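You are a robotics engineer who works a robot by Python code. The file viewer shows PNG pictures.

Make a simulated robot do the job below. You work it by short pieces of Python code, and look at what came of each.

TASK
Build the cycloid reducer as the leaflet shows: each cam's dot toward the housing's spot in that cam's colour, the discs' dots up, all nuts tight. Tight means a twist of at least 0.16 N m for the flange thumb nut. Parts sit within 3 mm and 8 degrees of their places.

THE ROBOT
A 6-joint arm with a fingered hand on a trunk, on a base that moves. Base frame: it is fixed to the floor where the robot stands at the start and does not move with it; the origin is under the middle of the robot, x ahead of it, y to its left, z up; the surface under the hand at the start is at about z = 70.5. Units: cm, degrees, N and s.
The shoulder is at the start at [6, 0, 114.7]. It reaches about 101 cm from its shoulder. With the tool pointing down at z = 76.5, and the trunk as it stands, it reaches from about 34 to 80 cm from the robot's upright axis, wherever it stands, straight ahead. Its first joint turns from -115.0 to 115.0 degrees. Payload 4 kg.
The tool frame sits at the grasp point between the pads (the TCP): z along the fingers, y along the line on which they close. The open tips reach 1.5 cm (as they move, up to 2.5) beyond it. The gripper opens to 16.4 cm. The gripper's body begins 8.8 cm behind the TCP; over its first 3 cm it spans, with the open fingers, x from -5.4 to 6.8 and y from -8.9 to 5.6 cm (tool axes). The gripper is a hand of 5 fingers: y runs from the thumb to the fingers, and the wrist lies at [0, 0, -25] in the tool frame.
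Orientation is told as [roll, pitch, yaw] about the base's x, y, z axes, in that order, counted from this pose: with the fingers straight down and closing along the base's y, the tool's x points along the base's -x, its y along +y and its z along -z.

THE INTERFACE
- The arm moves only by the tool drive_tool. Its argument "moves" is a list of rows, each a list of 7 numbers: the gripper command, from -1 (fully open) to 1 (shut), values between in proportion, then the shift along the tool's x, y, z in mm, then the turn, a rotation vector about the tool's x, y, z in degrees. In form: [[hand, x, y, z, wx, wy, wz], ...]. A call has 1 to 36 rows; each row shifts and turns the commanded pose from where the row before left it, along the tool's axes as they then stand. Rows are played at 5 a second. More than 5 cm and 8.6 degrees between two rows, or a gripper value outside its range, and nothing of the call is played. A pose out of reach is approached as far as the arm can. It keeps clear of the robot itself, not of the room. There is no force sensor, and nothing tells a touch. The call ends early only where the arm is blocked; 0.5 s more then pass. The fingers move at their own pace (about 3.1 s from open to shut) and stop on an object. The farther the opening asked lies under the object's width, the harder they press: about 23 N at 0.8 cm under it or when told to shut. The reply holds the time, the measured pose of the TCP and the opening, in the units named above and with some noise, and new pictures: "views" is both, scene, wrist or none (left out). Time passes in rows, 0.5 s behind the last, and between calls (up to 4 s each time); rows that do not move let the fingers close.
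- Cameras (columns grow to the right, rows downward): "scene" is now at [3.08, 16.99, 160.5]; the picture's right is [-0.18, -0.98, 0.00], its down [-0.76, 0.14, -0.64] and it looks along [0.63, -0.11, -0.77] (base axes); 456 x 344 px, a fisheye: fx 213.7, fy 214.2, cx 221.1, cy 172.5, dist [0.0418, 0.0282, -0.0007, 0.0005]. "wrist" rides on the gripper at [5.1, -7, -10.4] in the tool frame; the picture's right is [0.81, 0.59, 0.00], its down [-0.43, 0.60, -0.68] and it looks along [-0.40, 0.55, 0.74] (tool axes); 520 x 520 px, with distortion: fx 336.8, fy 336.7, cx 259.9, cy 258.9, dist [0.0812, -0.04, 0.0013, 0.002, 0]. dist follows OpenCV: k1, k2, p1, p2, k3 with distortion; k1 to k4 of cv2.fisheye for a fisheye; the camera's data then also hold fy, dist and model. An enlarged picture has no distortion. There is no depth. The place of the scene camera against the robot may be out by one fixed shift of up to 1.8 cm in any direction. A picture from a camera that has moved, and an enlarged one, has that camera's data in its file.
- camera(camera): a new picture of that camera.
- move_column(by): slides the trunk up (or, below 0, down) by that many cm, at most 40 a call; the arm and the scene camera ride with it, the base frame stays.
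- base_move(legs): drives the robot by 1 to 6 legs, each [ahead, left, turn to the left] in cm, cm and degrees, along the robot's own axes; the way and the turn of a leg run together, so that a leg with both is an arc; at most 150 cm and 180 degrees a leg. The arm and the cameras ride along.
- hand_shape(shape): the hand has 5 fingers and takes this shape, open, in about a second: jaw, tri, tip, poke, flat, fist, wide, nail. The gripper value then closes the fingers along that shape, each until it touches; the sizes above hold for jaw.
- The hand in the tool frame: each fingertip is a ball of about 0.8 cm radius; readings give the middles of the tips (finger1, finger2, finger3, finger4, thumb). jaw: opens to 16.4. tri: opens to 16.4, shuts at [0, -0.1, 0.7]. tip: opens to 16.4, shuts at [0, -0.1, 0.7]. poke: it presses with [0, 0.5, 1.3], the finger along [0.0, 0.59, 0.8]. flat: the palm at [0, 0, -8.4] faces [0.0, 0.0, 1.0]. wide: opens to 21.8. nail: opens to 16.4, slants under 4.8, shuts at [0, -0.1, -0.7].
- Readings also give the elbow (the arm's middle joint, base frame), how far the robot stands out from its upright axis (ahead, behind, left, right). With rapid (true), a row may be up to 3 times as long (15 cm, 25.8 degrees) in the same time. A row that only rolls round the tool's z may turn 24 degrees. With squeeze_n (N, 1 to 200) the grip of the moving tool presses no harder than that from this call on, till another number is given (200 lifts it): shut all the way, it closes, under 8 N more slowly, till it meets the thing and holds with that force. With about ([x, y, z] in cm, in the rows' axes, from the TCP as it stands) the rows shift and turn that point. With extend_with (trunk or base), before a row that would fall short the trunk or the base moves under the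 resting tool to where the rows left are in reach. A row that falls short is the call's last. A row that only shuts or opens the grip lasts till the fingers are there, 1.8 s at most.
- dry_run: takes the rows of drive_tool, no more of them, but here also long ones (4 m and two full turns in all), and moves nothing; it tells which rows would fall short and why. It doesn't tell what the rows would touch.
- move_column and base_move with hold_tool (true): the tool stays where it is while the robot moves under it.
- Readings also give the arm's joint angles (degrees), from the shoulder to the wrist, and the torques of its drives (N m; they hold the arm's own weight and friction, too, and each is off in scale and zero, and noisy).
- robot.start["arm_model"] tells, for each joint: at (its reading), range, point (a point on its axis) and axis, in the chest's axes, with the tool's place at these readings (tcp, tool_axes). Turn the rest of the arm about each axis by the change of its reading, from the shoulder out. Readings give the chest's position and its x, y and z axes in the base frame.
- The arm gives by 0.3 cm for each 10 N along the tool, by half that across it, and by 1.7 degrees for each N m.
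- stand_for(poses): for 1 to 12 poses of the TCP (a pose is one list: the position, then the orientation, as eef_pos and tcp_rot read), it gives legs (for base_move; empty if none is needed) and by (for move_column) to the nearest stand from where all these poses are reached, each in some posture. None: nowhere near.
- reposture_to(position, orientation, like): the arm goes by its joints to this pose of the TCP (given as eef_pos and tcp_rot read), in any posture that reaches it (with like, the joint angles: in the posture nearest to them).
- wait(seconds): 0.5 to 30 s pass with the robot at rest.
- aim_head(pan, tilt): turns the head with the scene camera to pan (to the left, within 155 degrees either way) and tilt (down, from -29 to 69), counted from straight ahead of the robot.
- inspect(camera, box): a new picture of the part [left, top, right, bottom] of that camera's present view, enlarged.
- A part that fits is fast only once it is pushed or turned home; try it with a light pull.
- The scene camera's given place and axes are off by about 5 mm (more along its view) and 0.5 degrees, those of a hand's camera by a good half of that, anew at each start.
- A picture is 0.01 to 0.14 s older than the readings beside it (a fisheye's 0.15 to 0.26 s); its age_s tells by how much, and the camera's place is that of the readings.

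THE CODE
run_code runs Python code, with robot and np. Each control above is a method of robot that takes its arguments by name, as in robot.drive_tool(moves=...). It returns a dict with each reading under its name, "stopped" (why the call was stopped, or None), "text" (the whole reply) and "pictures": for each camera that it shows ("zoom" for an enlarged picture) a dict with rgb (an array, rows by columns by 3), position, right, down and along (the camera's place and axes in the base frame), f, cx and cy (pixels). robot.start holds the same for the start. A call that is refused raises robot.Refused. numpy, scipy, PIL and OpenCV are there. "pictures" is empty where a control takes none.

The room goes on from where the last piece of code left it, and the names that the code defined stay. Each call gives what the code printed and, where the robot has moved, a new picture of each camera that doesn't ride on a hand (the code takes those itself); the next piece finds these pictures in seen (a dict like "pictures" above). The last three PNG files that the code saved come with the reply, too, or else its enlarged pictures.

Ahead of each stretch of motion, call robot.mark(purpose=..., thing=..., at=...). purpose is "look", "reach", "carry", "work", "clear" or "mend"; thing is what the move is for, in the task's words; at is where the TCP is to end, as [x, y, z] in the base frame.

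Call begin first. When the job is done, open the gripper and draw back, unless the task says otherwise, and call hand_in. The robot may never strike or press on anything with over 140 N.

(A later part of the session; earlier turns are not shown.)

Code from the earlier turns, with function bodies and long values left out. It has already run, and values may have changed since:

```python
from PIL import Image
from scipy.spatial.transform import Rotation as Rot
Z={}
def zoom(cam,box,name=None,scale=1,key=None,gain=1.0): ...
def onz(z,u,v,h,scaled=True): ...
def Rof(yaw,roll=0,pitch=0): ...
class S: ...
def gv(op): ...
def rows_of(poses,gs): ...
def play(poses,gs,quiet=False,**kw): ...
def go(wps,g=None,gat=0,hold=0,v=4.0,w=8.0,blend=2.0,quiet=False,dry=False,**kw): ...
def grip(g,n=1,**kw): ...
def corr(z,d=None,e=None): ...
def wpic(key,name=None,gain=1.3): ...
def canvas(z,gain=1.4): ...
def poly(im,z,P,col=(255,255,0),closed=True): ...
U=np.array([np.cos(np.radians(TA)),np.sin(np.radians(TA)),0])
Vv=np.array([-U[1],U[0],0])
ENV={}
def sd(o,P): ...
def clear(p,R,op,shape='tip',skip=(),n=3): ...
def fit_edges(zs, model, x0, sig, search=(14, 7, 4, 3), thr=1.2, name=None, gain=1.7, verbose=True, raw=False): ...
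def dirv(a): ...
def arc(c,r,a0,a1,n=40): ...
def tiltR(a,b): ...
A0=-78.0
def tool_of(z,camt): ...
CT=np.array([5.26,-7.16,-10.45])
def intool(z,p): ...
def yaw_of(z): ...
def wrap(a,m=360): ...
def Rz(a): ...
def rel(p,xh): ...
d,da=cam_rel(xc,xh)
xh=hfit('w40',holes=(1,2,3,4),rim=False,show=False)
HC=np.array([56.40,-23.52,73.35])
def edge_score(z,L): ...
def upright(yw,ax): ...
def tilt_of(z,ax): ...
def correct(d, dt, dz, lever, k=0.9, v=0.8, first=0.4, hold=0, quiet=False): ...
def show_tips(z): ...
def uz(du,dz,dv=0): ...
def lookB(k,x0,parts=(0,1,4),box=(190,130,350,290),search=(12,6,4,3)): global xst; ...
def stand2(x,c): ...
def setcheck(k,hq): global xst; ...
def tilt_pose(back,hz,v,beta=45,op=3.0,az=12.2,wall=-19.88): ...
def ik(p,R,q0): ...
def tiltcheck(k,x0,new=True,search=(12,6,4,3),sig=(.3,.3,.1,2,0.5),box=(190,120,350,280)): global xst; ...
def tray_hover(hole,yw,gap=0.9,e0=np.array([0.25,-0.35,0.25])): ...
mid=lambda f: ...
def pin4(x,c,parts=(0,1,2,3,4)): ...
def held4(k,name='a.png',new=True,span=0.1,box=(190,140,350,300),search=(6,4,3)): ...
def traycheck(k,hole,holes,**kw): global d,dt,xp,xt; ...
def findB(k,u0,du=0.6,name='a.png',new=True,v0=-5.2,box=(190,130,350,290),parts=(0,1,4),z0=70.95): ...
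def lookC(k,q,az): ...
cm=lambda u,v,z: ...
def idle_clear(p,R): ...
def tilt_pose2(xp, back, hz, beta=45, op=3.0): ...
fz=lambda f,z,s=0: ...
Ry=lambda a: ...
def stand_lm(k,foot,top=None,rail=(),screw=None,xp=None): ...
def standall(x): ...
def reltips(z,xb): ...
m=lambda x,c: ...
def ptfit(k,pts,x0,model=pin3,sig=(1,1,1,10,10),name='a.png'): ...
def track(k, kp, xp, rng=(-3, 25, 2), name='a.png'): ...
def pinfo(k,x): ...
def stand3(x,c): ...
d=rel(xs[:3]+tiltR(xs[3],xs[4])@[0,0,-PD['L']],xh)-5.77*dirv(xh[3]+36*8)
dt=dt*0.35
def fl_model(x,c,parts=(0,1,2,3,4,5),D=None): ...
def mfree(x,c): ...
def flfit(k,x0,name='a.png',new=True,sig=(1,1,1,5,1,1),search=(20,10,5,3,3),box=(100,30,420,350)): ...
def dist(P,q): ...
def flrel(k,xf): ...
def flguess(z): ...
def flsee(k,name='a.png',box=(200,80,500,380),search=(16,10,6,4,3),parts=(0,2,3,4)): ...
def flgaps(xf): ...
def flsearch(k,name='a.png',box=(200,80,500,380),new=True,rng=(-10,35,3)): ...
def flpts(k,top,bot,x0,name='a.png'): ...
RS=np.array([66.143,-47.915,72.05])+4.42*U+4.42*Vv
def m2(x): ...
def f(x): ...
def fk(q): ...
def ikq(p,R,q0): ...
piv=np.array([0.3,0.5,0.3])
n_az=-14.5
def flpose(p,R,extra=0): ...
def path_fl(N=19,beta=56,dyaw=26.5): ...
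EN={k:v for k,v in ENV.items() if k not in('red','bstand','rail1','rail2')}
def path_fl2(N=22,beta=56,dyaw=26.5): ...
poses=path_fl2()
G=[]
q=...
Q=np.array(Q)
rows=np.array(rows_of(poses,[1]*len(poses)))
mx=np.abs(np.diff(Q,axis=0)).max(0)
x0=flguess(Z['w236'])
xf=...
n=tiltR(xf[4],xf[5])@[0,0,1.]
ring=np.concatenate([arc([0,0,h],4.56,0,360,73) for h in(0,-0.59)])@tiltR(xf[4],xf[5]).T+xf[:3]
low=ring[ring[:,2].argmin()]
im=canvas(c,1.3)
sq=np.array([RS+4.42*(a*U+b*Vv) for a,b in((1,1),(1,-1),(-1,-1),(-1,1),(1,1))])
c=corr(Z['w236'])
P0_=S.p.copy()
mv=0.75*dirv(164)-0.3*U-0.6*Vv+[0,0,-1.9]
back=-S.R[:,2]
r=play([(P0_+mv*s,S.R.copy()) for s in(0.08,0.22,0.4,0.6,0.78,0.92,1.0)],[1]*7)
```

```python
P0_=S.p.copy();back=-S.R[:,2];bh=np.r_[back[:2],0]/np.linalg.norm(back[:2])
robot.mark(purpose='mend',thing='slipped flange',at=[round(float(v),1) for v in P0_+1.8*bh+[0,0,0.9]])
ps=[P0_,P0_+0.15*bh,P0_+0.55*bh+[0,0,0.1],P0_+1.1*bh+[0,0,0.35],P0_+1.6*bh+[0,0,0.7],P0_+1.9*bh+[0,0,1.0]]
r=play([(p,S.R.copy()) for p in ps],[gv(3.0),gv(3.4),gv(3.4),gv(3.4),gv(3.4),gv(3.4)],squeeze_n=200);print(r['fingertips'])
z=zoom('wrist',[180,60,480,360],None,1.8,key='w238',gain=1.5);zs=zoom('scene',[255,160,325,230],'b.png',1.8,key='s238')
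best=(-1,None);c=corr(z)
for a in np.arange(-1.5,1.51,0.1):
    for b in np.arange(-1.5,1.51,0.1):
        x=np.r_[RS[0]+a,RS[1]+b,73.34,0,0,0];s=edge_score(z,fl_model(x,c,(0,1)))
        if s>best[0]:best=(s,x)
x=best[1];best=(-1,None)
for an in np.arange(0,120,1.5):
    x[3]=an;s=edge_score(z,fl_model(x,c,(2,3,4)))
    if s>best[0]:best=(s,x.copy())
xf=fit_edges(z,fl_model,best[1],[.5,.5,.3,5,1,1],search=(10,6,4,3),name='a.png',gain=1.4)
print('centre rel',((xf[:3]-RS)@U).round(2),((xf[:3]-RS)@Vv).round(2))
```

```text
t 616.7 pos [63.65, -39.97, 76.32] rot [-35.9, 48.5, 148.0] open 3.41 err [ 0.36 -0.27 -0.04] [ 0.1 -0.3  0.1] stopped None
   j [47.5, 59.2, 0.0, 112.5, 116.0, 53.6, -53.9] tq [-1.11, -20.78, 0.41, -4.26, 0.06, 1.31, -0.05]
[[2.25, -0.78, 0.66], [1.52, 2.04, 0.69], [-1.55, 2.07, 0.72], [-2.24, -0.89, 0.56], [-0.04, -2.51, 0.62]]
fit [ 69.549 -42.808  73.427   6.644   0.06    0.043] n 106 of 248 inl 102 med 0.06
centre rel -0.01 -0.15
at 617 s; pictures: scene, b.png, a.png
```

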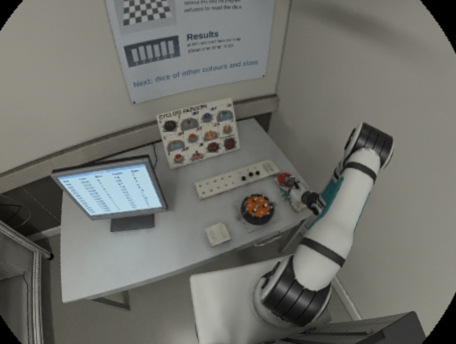

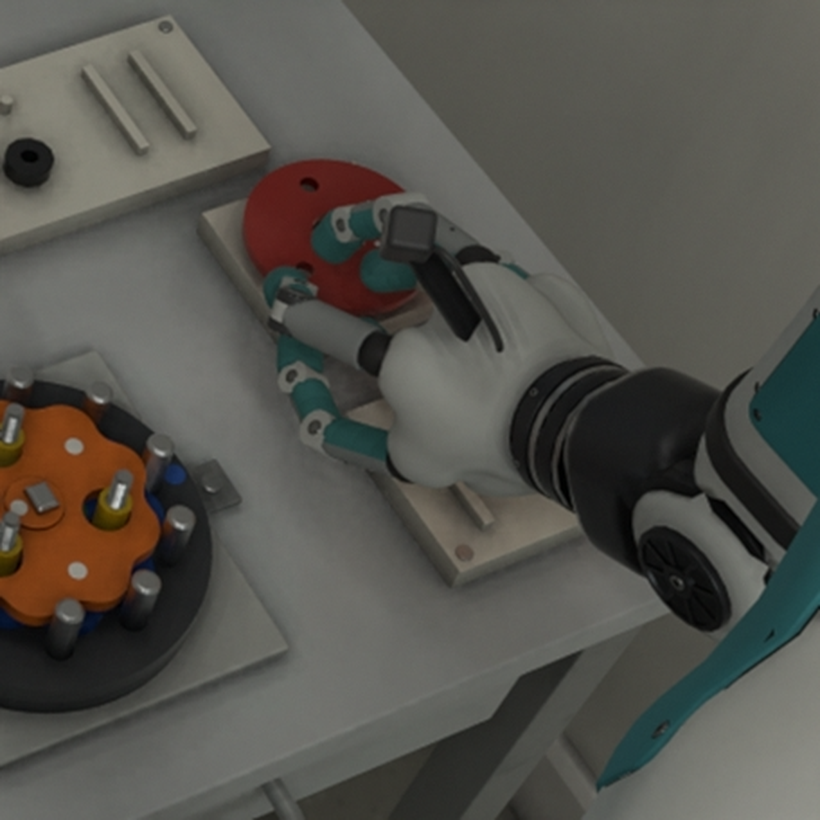

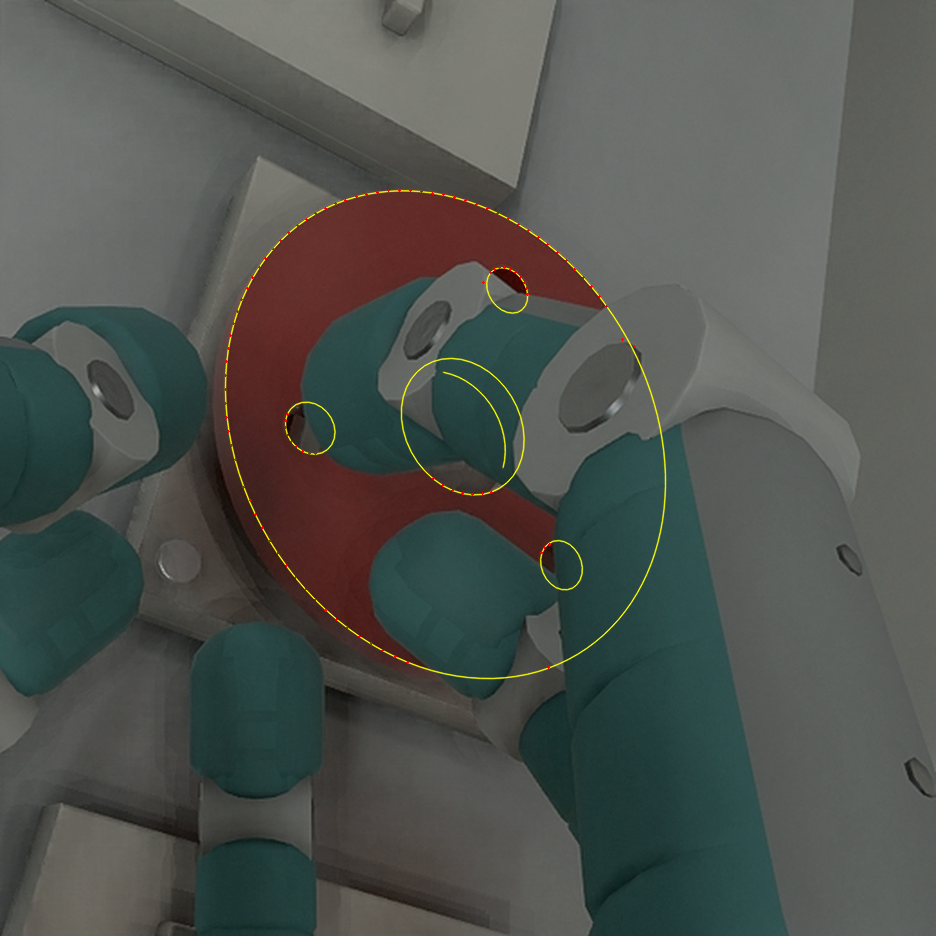

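```python
ENV['red']=('cyl',np.r_[xf[:2],73.36],4.6,73.38);ENV['rstand']=('box',RS,(4.42,4.42),72.05)
Rn=Rof(-191.4);tg=np.r_[xf[:2]+[0,0.1],75.9]-Rn@np.array([0.03,0.12,0])-np.array([0.35,-0.35,0.1])
rv=Rot.from_matrix(Rn@S.R.T).as_rotvec();N=15;poses=[];gs=[];op=3.4;q=S.last['joint angles']
for i in range(1,N+1):
    t=i/N;s=0.5*t+0.5*(1-np.cos(np.pi*t))/2
    R=Rot.from_rotvec(rv*s).as_matrix()@S.R;p=S.p+(tg-S.p)*s+[0,0,2.3*np.sin(np.pi*t)]
    if i>=5:op=min(10.6,op+1.0)
    poses.append((p,R));gs.append(gv(op));q=ikq(p+[0.3,-0.3,0.1],R,q)
    print(p.round(1),q.round(0),round(op,1),clear(p+[0.3,-0.3,0.1],R,op,'jaw',n=2))
```

```text
[ 63.5 -39.8  76.8] [ 47.  57.   0. 113. 115.  50. -52.] 3.4 [(1.26, 'red', 'f3'), (1.82, 'ostand', 'f3')]
[ 63.8 -39.9  77.2] [ 46.  55.   0. 113. 114.  47. -49.] 3.4 [(1.42, 'red', 'f3'), (2.39, 'rstand', 'f3')]
[ 64.2 -40.1  77.6] [ 44.  53.   0. 113. 112.  42. -46.] 3.4 [(1.63, 'red', 'f3'), (2.75, 'rstand', 'f3')]
[ 64.6 -40.2  78. ] [ 43.  52.   0. 112. 108.  37. -41.] 3.4 [(1.85, 'red', 'f3'), (3.08, 'rstand', 'f3')]
[ 65.  -40.4  78.2] [ 42.  50.   0. 111. 102.  32. -34.] 4.4 [(1.86, 'red', 'f3'), (3.14, 'rstand', 'f3')]
[ 65.5 -40.6  78.3] [ 40.  49.   0. 109.  94.  28. -24.] 5.4 [(1.88, 'red', 'f3'), (3.19, 'rstand', 'f3')]
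[ 66.  -40.9  78.4] [ 38.  49.   0. 106.  81.  24. -10.] 6.4 [(1.9, 'red', 'f3'), (3.23, 'rstand', 'f3')]
[ 66.5 -41.1  78.3] [ 36.  49.   0. 103.  64.  22.   8.] 7.4 [(1.94, 'red', 'f3'), (3.26, 'rstand', 'f3')]
[ 67.  -41.3  78.2] [ 35.  50.   0. 100.  46.  22.  27.] 8.4 [(1.99, 'red', 'f3'), (3.28, 'rstand', 'f3')]
[ 67.5 -41.5  78. ] [33. 51.  0. 96. 30. 24. 43.] 9.4 [(2.06, 'red', 'f3'), (3.29, 'rstand', 'f3')]
[ 67.9 -41.7  77.6] [32. 53.  0. 92. 19. 28. 55.] 10.4 [(2.15, 'red', 'f3'), (3.28, 'rstand', 'f4')]
[ 68.3 -41.9  77.2] [31. 54.  0. 88. 11. 32. 63.] 10.6 [(2.07, 'red', 'f3'), (3.1, 'rstand', 'f4')]
[ 68.7 -42.   76.8] [30. 56.  0. 85.  6. 35. 68.] 10.6 [(1.88, 'red', 'f3'), (2.85, 'rstand', 'f4')]
[ 69.  -42.1  76.3] [29. 58.  0. 81.  2. 39. 72.] 10.6 [(1.63, 'red', 'f3'), (2.56, 'rstand', 'f4')]
[ 69.2 -42.2  75.8] [28. 60.  0. 78. -0. 41. 74.] 10.6 [(1.26, 'red', 'f2'), (2.22, 'rstand', 'f4')]
at 617 s; pictures: none, as the robot has not moved
```

```python
robot.mark(purpose='mend',thing='slipped flange',at=[69.5,-42.7,73.9])
r=play(poses+[poses[-1]],gs+[gs[-1]]);print(r['fingertips'])
xf=flfit('w239',xf);z=Z['w239'];q=intool(z,xf[:3]);print(q,'angle in hand',xf[3]-yaw_of(z), 'tool tilt',tilt_of(z,np.array([0,0,1.])))
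```

```text
t 620.3 pos [69.59, -42.6, 75.87] rot [0.1, 0.1, 168.7] open 10.49 err [ 0.4  -0.37  0.07] [-0.1 -0.1  0.1] stopped None
   j [28.2, 60.1, 0.0, 78.4, -0.1, 41.2, 73.7] tq [-1.53, -25.83, 0.28, -8.18, 0.01, -0.06, -0.07]
[[5.69, -1.83, 0.69], [3.55, 4.88, 0.7], [-3.5, 4.95, 0.73], [-5.63, -1.85, 0.58], [0.01, -6.06, 0.7]]
fit [ 69.544 -42.978  73.371   6.494  -0.029  -0.023] n 238 of 248 inl 231 med 0.07
[-0.056  0.273  2.586] angle in hand -162.02555545932054 tool tilt (np.float64(0.014612695783982407), np.float64(0.07320244598967586))
at 620 s; pictures: scene, a.png
```

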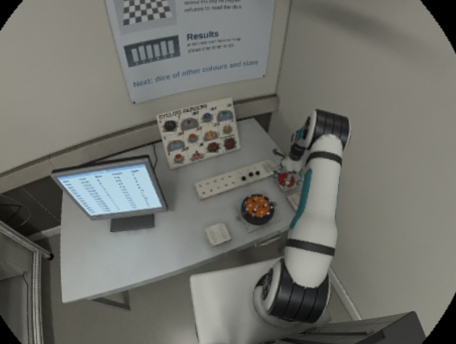

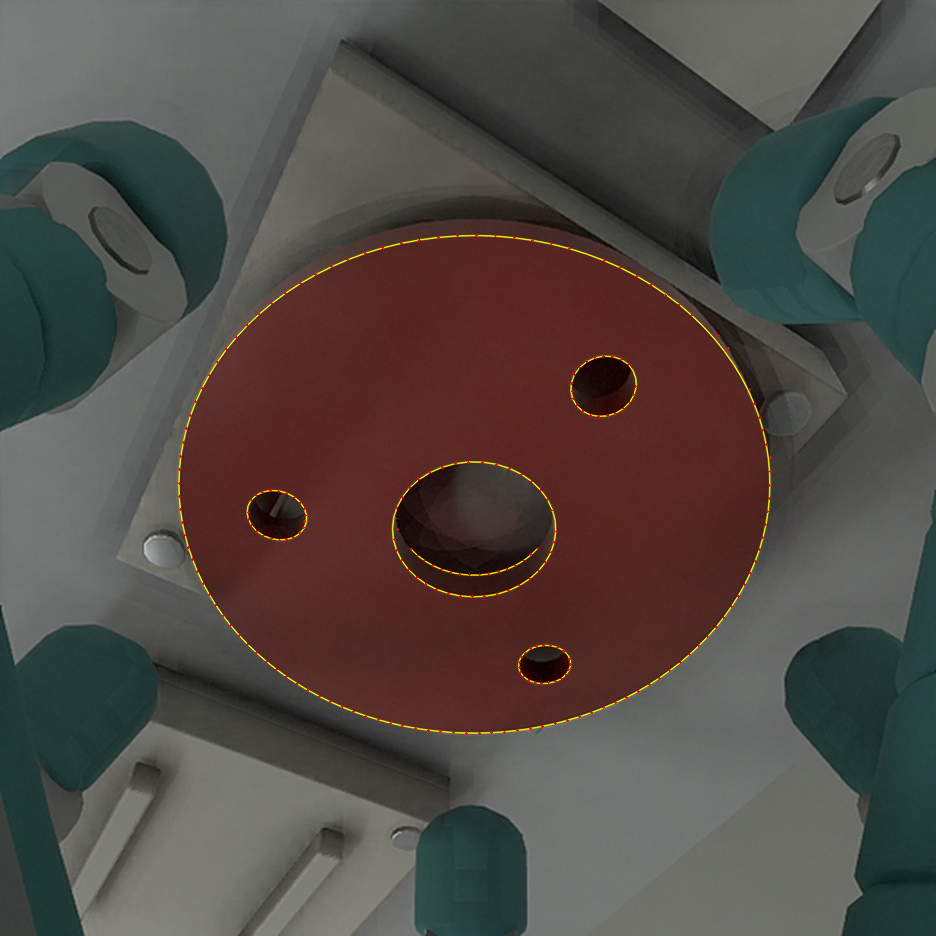

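```python
pt,Rt=tool_of(z,CT);mv=Rt@(q-np.array([0.02,0.12,0.52]));print(mv)
P0_=S.p.copy()
r=go([(P0_+[mv[0]*0.6,mv[1]*0.6,-0.8],None,0.8),(P0_+[mv[0]*0.6,mv[1]*0.6,mv[2]-0.05],None,0.6)],blend=0.3,g=gv(9.9),gat=1.0,hold=1)
xf=flfit('w240',xf);z=Z['w240'];q=intool(z,xf[:3]);print(q,r['fingertips'],tilt_of(z,np.array([0,0,1.])))
```

```text
[-0.107 -0.134 -2.066]
t 621.4 pos [69.4, -42.53, 73.71] rot [0.1, 0.1, 168.7] open 9.82 err [ 0.27 -0.22  0.03] [-0.1 -0.1  0.1] stopped None
   j [28.2, 62.7, 0.0, 77.1, -0.1, 39.9, 73.6] tq [-1.01, -26.23, 0.2, -7.84, 0.07, -0.08, -0.14]
fit [ 69.614 -42.903  73.392   6.558  -0.035  -0.028] n 222 of 248 inl 218 med 0.09
[0.026 0.242 0.449] [[5.45, -1.72, 0.68], [3.38, 4.6, 0.68], [-3.42, 4.55, 0.69], [-5.33, -1.71, 0.61], [0.04, -5.74, 0.7]] (np.float64(0.05747415657490359), np.float64(0.047382941318849923))
at 621 s; pictures: scene, a.png
```

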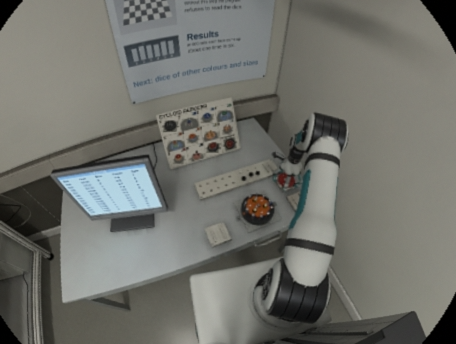

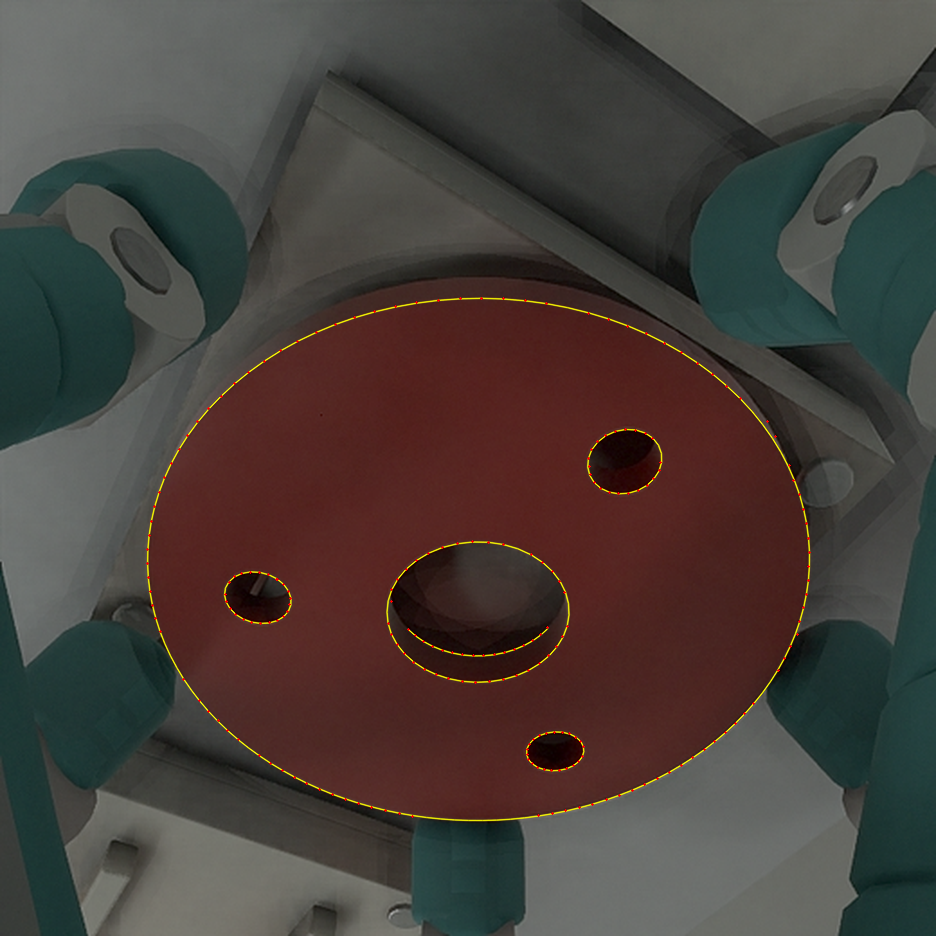

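```python
r=grip(1.0,n=3,squeeze_n=8)
xf=flfit('w241',xf,name=None);z=Z['w241'];flrel('w241',xf);print(r['fingertips'])
if 8.3<r['opening']<9.3 and np.hypot(*xf[4:])<1.5:
    robot.mark(purpose='carry',thing='flange',at=[56.4,-23.5,77.1])
    r=go([(S.p+[0,0,1.1],None,0.5)]);xf=flfit('w242',xf+[0,0,1.1,0,0,0]);flrel('w242',xf);print(r['fingertips'])
```

```text
t 622.9 pos [69.39, -42.53, 73.73] rot [0.1, 0.1, 168.7] open 8.59 err [ 0.26 -0.22  0.05] [-0.1 -0.1  0.1] stopped None
   j [28.2, 62.7, 0.0, 77.2, -0.1, 39.9, 73.6] tq [-1.41, -26.06, 0.24, -8.42, 0.06, -0.03, -0.05]
fit [ 69.614 -42.767  73.426   6.37   -0.196  -0.061] n 211 of 248 inl 202 med 0.09
centre in tool [0.01 0.11 0.44] normal in tool [-0.003 -0.004 -1.   ] hole dir [ 0.952 -0.306 -0.002]
   f1 below top 0.46 radius 5.09;   f2 below top 0.32 radius 5.19;   f3 below top 0.29 radius 5.27;   f4 below top 0.39 radius 5.15;   th below top 0.34 radius 5.08;
[[4.82, -1.61, 0.75], [3.01, 4.21, 0.59], [-3.12, 4.24, 0.58], [-4.89, -1.64, 0.71], [0.08, -5.09, 0.66]]
t 624.0 pos [69.44, -42.63, 74.84] rot [0.1, 0.1, 168.7] open 8.59 err [ 0.31 -0.32  0.06] [-0.1 -0.1  0.1] stopped None
   j [28.2, 61.3, 0.0, 78.0, 0.0, 40.4, 73.6] tq [-1.42, -26.09, 0.17, -8.84, 0.01, 0.1, -0.06]
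fit [ 69.66  -42.658  74.496   6.396  -0.219  -0.182] n 207 of 248 inl 201 med 0.08
centre in tool [0.01 0.11 0.44] normal in tool [-0.005 -0.005 -1.   ] hole dir [ 0.952 -0.306 -0.004]
   f1 below top 0.47 radius 5.09;   f2 below top 0.32 radius 5.19;   f3 below top 0.33 radius 5.1;   f4 below top 0.37 radius 5.14;   th below top 0.33 radius 5.08;
[[4.82, -1.61, 0.75], [3.01, 4.21, 0.59], [-3.05, 4.08, 0.63], [-4.89, -1.64, 0.71], [0.08, -5.09, 0.66]]
at 624 s; pictures: scene, a.png
```

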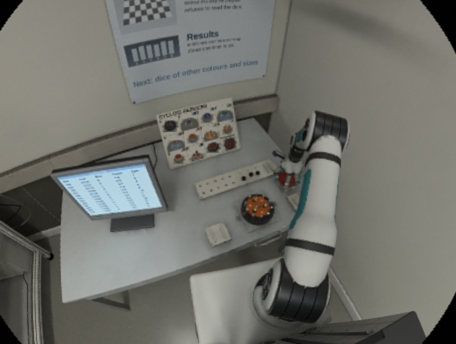

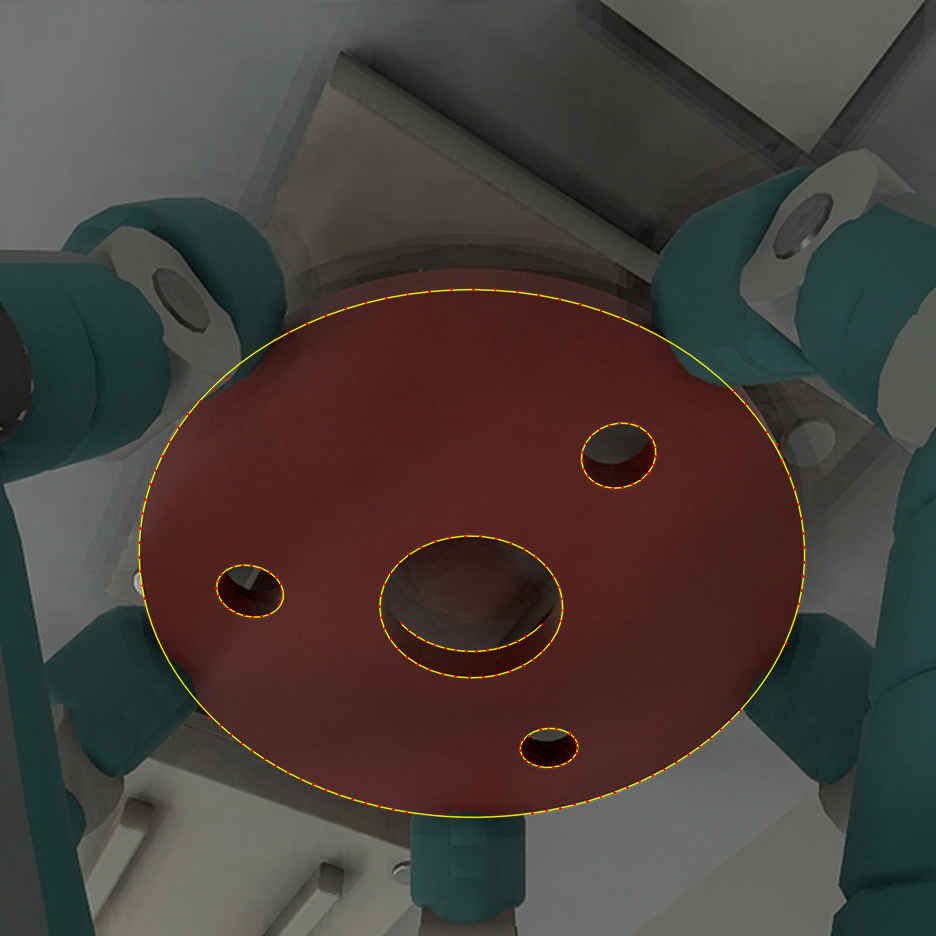

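```python
S.held=S.FL[0].copy();S.ax=-S.FL[1][:,2];c0=S.FL[0].copy();n0_=S.FL[1][:,2].copy()
r=go([(S.p+[-0.3,0.5,3.0],None,1.4),(S.p+[-2.0,3.0,5.7],None,1.4)],blend=1.0)
z=zoom('wrist',(100,30,420,350),None,1.8,key='w243');xf=flfit('w243',flguess(z),new=False,search=(10,5,3,3));flrel('w243',xf)
drift=np.linalg.norm(S.FL[0]-c0),np.degrees(np.linalg.norm(S.FL[1][:,2]-n0_));print('drift',drift)
if drift[0]<0.06 and drift[1]<0.6 and r['opening']>8.3:
    S.held=S.FL[0].copy();S.ax=-S.FL[1][:,2];ha=wrap(xf[3]-yaw_of(z));yw=wrap(12-ha)-360;print(yw)
    Rn=upright(yw,S.ax);tg=HC+[0,0,5.08+0.65+0.59]-Rn@S.held-np.array([0.3,-0.3,0.1])
    r=go([(np.r_[S.p[:2]*0.6+tg[:2]*0.4,80.9],Rn,1.8),(np.r_[tg[:2],80.8],None,1.8),(tg,None,0.8)],blend=0.8)
    z=zoom('wrist',(100,30,420,350),None,1.8,key='w244');xf=flfit('w244',flguess(z),new=False,search=(10,5,3,3),name='b.png');flrel('w244',xf)
    wpic('w244f','a.png',1.4)
```

```text
t 625.7 pos [67.51, -39.68, 80.47] rot [0.1, 0.2, 168.7] open 8.59 err [ 0.38 -0.37 -0.01] [-0.1 -0.2  0.1] stopped None
   j [26.6, 50.9, 0.0, 88.7, -0.1, 40.2, 75.3] tq [-1.45, -24.66, 0.08, -8.37, 0.09, -0.09, -0.07]
fit [ 67.568 -39.726  80.133   6.564  -0.317  -0.173] n 206 of 248 inl 200 med 0.1
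centre in tool [0.02 0.11 0.44] normal in tool [-0.005 -0.005 -1.   ] hole dir [ 0.951 -0.309 -0.003]
   f1 below top 0.46 radius 5.08;   f2 below top 0.37 radius 5.24;   f3 below top 0.28 radius 5.2;   f4 below top 0.37 radius 5.15;   th below top 0.33 radius 5.08;
drift (np.float64(0.009816593136702157), np.float64(0.012159126426271453))
-185.99712478824938
t 628.6 pos [56.55, -23.32, 80.04] rot [-0.3, -0.2, 174.0] open 8.57 err [ 0.45 -0.21  0.02] [ 0.  -0.1 -0. ] stopped None
   j [13.7, 36.0, 0.0, 120.9, 0.8, 23.4, 81.9] tq [-0.73, -18.69, 0.16, -6.05, 0.13, 0.12, -0.12]
fit [ 56.584 -23.492  79.741  12.13    0.201   0.177] n 204 of 248 inl 194 med 0.08
centre in tool [0.02 0.1  0.44] normal in tool [-0.007 -0.004 -1.   ] hole dir [ 0.951 -0.31  -0.005]
   f1 below top 0.48 radius 5.07;   f2 below top 0.38 radius 5.24;   f3 below top 0.28 radius 5.21;   f4 below top 0.37 radius 5.16;   th below top 0.34 radius 5.07;
at 629 s; pictures: scene, b.png, a.png
```

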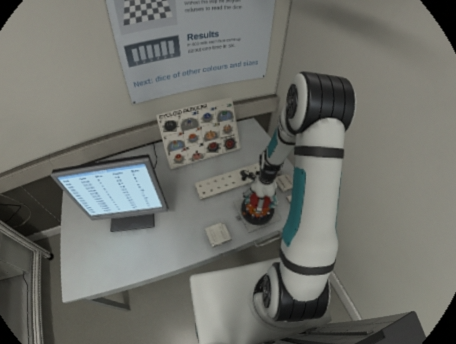

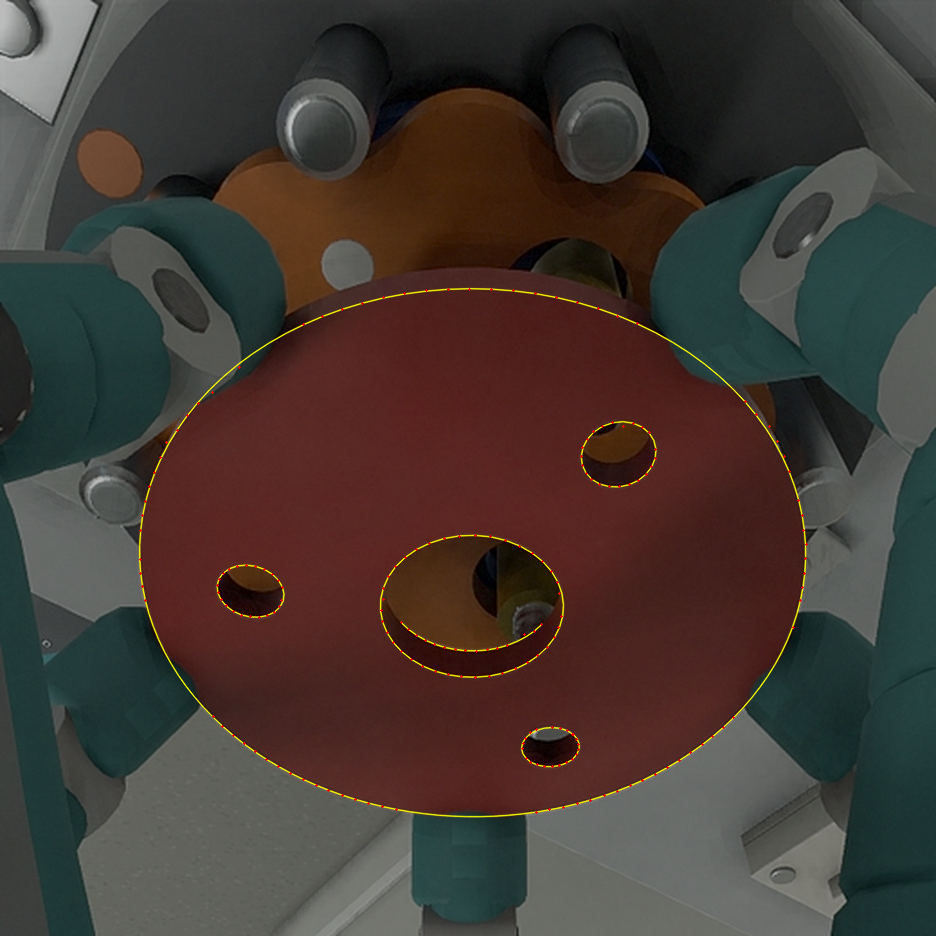

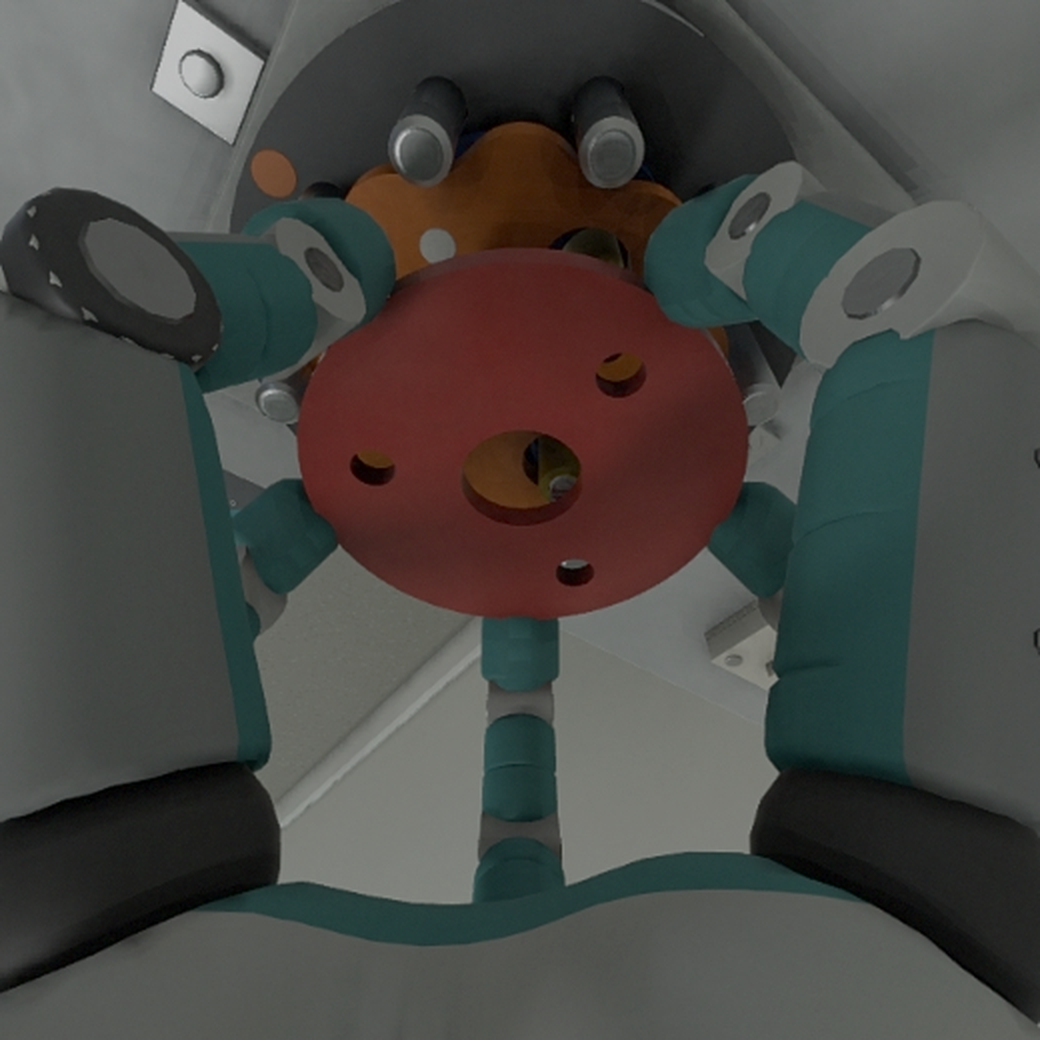

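```python
def hfit_fl(k,name='a.png',a0=-8,a1=110):
    z1=zoom('wrist',[100,0,420,320],None,1.8,key=k+'_h');z2=zoom('wrist',[105,0,255,150],None,1.2,key=k+'_l');z3=zoom('wrist',[265,0,415,150],None,1.2,key=k+'_r')
    F=[arc([0,0,0],7.753,a0,a1,90),arc(7.11*dirv(A0+180)+[0,0,0.03],0.505,0,360,30)]
    def m(x,c):
        T=tiltR(x[4],x[5])@Rz(x[3]-A0);return [P@T.T+x[:3] for P in F]
    x=fit_edges([z2,z3],m,list(HC)+[A0,0,0],[1,1,1,.15,.1,.1],search=(20,10,5,3,3),name=name,thr=0.9)
    return x
def flcheck(k,**kw):
    global xh,xf,d,da,dt
    xh=hfit_fl(k,**kw);z=zoom('wrist',(120,90,400,370),None,1.8,key=k+'_f');xf=flfit(k+'_f',flguess(z),new=False,search=(10,5,3,3),name='b.png');flrel(k+'_f',xf)
    d=rel(xf[:3]+tiltR(xf[4],xf[5])@[0,0,-0.59],xh);da=wrap(xf[3]-xh[3]-90,120);dt=xf[4:]-xh[4:];print('flange bottom off',d.round(3),'angle',round(da,2),'tilt',dt.round(2))
flcheck('w245')
```

```text
fit [ 56.363 -23.555  73.36  -77.818   0.008  -0.002] n 88 of 240 inl 80 med 0.33
fit [ 56.585 -23.494  79.741  12.125   0.176   0.178] n 207 of 248 inl 200 med 0.09
centre in tool [0.02 0.1  0.44] normal in tool [-0.007 -0.005 -1.   ] hole dir [ 0.951 -0.31  -0.005]
   f1 below top 0.48 radius 5.07;   f2 below top 0.38 radius 5.24;   f3 below top 0.28 radius 5.21;   f4 below top 0.37 radius 5.16;   th below top 0.34 radius 5.07;
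flange bottom off [0.221 0.064 5.792] angle -0.06 tilt [0.17 0.18]
at 629 s; pictures: a.png, b.png
```

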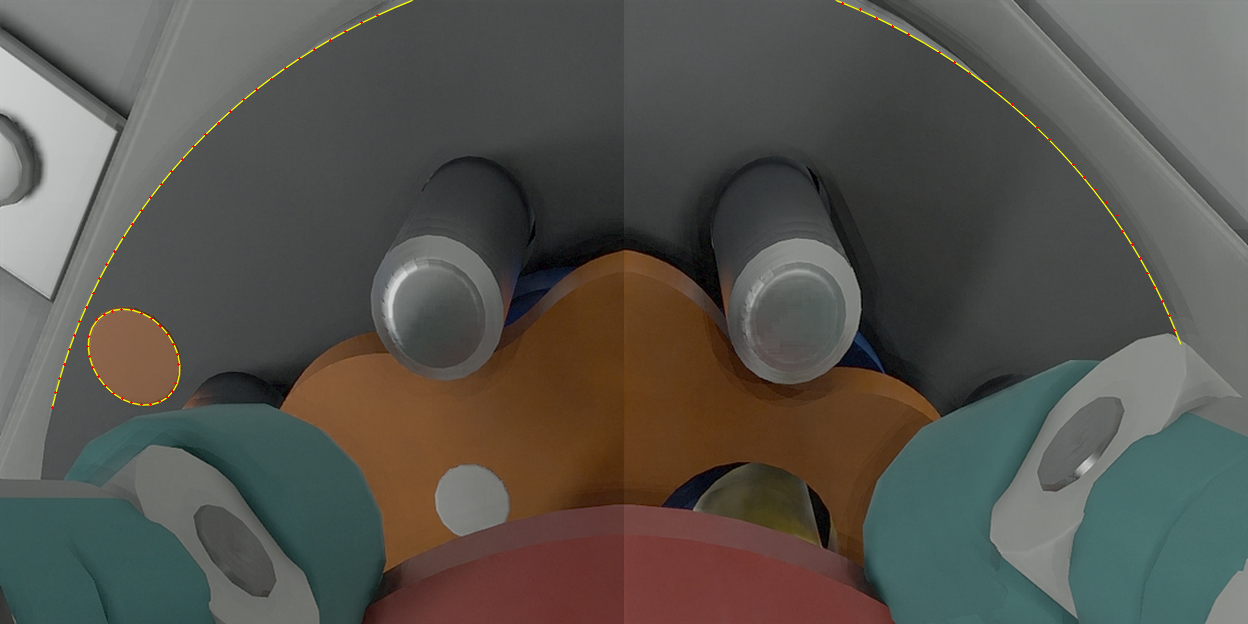

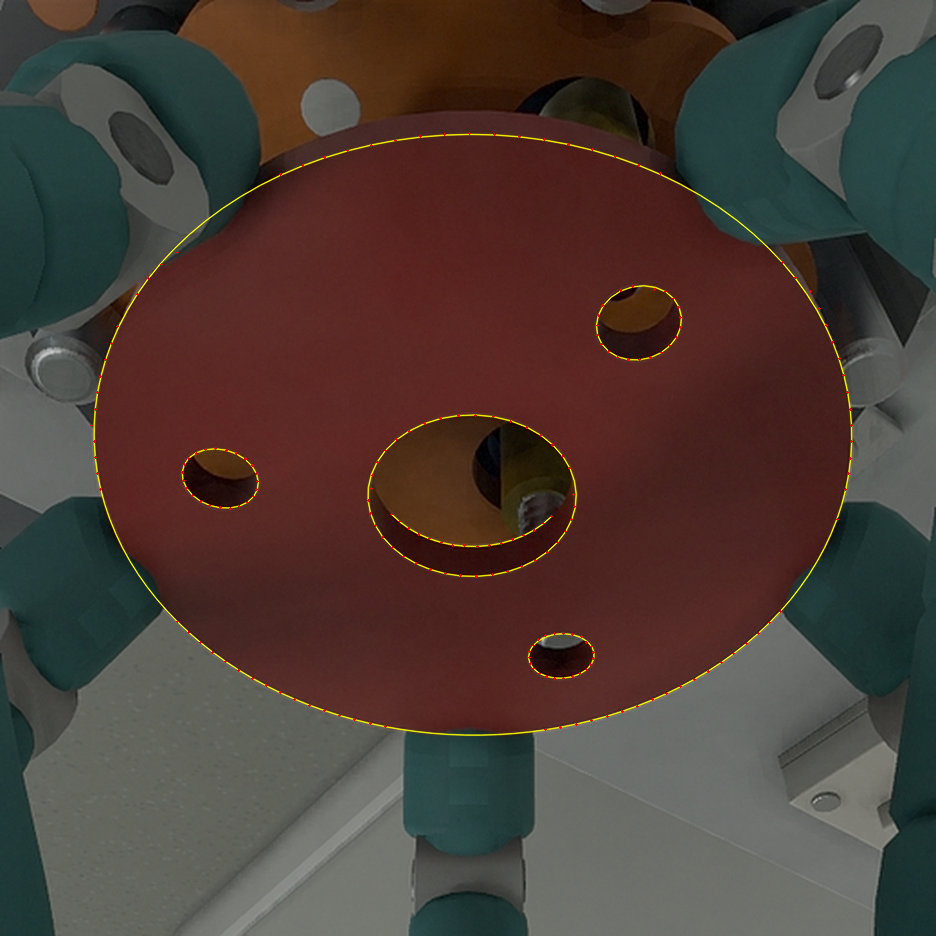

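```python
lev=S.FL[0]+[0,0,0.59]
r=correct(d,np.zeros(2),5.25-d[2],lev,k=0.8,v=0.35,first=0.3)
flcheck('w246',name=None)
def studs_on(k,name='b.png'):
    c=corr(Z[k]);im=canvas(c,1.8)
    for i in range(3):
        poly(im,c,arc(xh[:3]+3.08*dirv(xh[3]+90+120*i)+[0,0,5.075],0.295,0,360,20),(0,255,0),False)
    Image.fromarray(im).save(name)
z=zoom('wrist',[160,160,340,310],'a.png',1.8,key='w246z',gain=1.8);studs_on('w246z')
```

```text
t 629.3 pos [56.24, -23.38, 79.58] rot [-0.4, -0.3, 174.0] open 8.57 err [ 0.32 -0.21  0.11] [ 0.1 -0.  -0. ] stopped None
   j [13.9, 36.7, 0.0, 120.9, 0.9, 22.7, 81.6] tq [-1.14, -18.67, 0.26, -6.15, 0.06, -0.1, -0.11]
fit [ 56.313 -23.626  73.366 -77.857   0.013   0.002] n 82 of 240 inl 72 med 0.36
fit [ 56.327 -23.667  79.211  12.071   0.32    0.116] n 205 of 248 inl 197 med 0.08
centre in tool [0.02 0.1  0.44] normal in tool [-0.007 -0.005 -1.   ] hole dir [ 0.951 -0.31  -0.005]
   f1 below top 0.48 radius 5.07;   f2 below top 0.38 radius 5.24;   f3 below top 0.28 radius 5.21;   f4 below top 0.37 radius 5.16;   th below top 0.34 radius 5.07;
flange bottom off [ 0.013 -0.037  5.255] angle -0.07 tilt [0.31 0.11]
at 629 s; pictures: scene, a.png, b.png
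```

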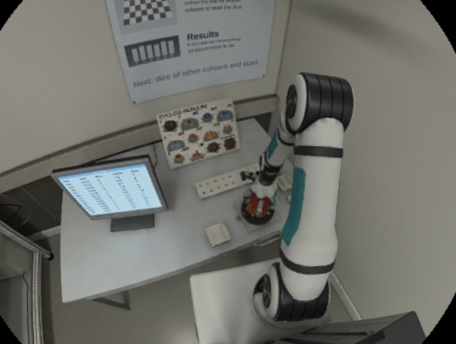

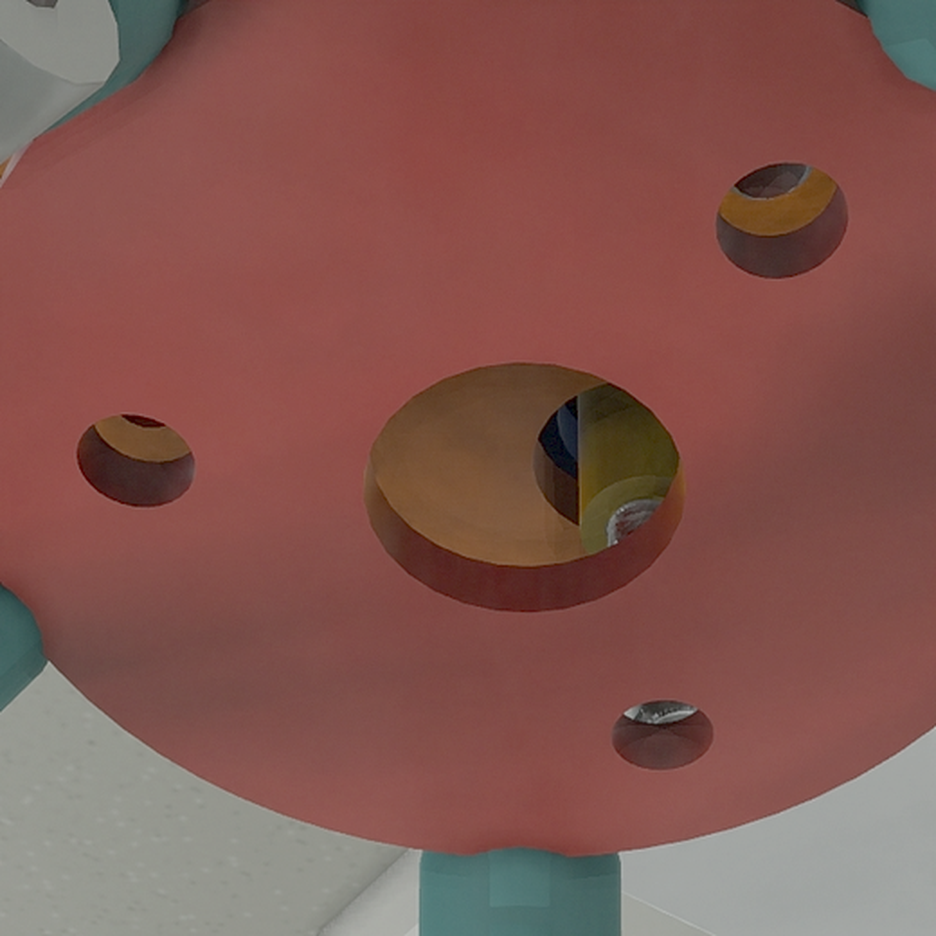

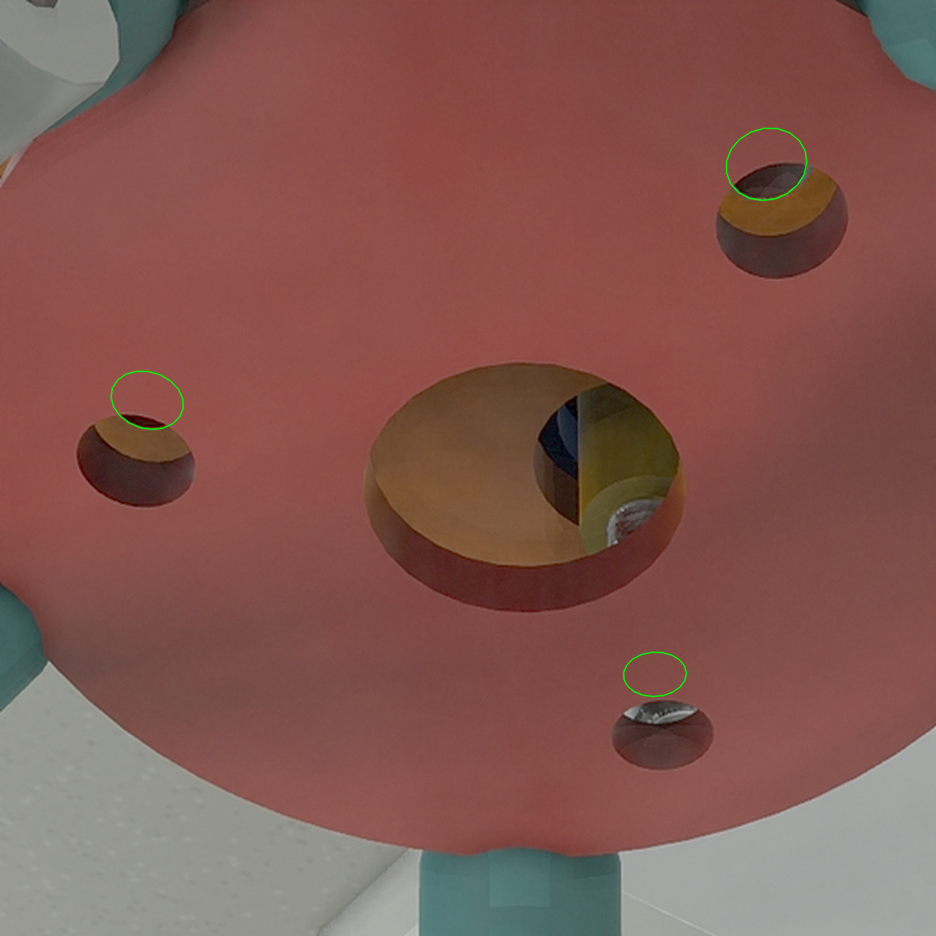

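```python
c0=S.FL[0].copy()
r=go([(S.p+[0,0.02,-0.6],None,0.2)])
flcheck('w247',name=None);print('moved in hand',(S.FL[0]-c0).round(3))
```

```text
t 630.5 pos [56.31, -23.44, 79.01] rot [-0.4, -0.3, 174.0] open 8.57 err [ 0.39 -0.29  0.14] [ 0.1 -0.  -0. ] stopped None
   j [14.0, 37.6, 0.0, 120.7, 1.0, 21.9, 81.6] tq [-0.98, -18.2, 0.21, -5.99, 0.09, -0.06, -0.12]
fit [ 56.4   -23.511  73.302 -77.903   0.027   0.015] n 83 of 240 inl 75 med 0.38
fit [ 56.376 -23.563  78.511  11.998   0.375   0.023] n 205 of 248 inl 188 med 0.09
centre in tool [0.03 0.1  0.43] normal in tool [-0.007 -0.003 -1.   ] hole dir [ 0.951 -0.31  -0.006]
   f1 below top 0.49 radius 5.07;   f2 below top 0.39 radius 5.24;   f3 below top 0.29 radius 5.02;   f4 below top 0.28 radius 5.1;   th below top 0.35 radius 5.07;
flange bottom off [-0.025 -0.047  4.619] angle -0.1 tilt [0.35 0.01]
moved in hand [ 0.003 -0.001 -0.006]
at 630 s; pictures: scene, b.png
```

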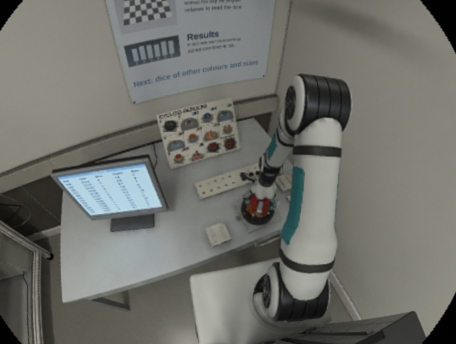

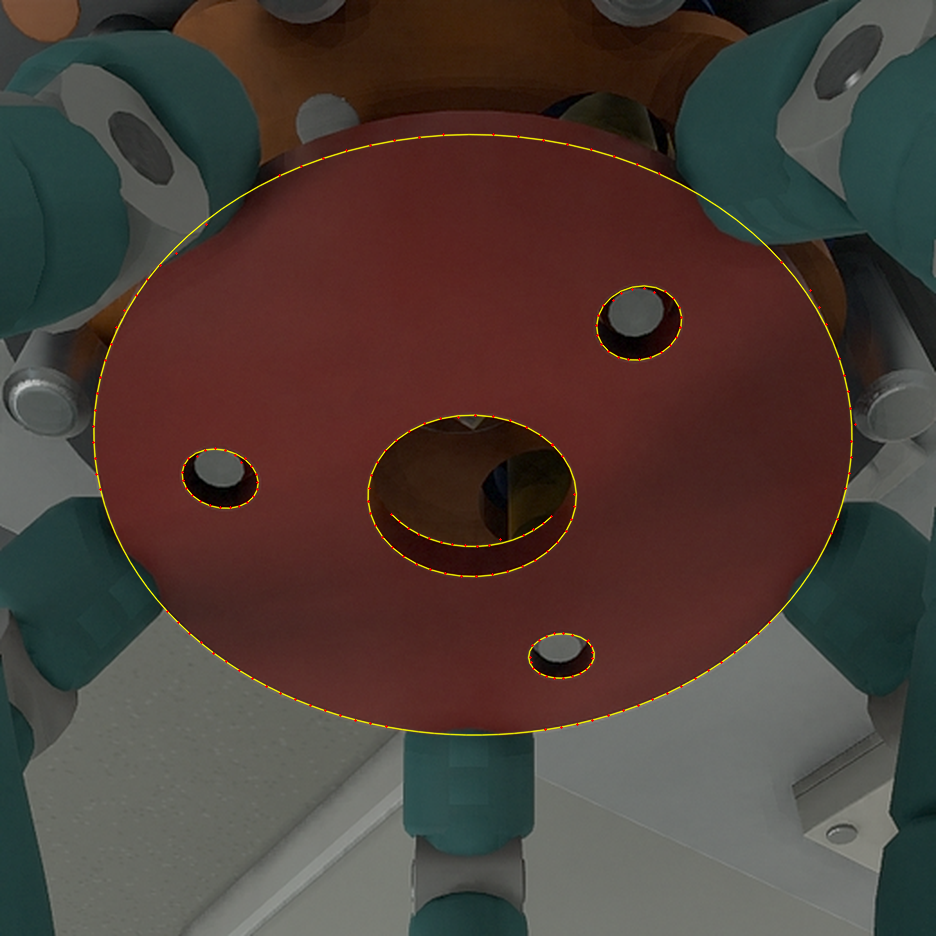

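```python
r=go([(S.p+[0.02,0.03,-1.55],None,0.4)])
flcheck('w248',name='a.png');print('moved in hand',(S.FL[0]-c0).round(3))
```

```text
t 631.5 pos [56.23, -23.43, 77.36] rot [-0.4, -0.3, 174.0] open 8.58 err [ 0.29 -0.31  0.04] [ 0.1 -0.  -0. ] stopped None
   j [13.9, 39.9, 0.0, 120.0, 1.0, 20.4, 81.5] tq [-1.07, -19.67, 0.13, -5.44, 0.09, -0.07, -0.11]
fit [ 56.443 -23.659  73.192 -77.933   0.008  -0.007] n 67 of 240 inl 61 med 0.33
fit [ 56.437 -23.696  76.919  11.353   0.528   0.243] n 186 of 248 inl 157 med 0.17
centre in tool [0.04 0.11 0.42] normal in tool [-0.004  0.    -1.   ] hole dir [ 0.954 -0.299 -0.004]
   f1 below top 0.49 radius 5.06;   f2 below top 0.49 radius 5.26;   f3 below top 0.35 radius 5.2;   f4 below top 0.31 radius 5.11;   th below top 0.29 radius 5.06;
flange bottom off [-0.008 -0.032  3.138] angle -0.71 tilt [0.52 0.25]
moved in hand [ 0.012  0.012 -0.018]
at 632 s; pictures: scene, a.png, b.png
```

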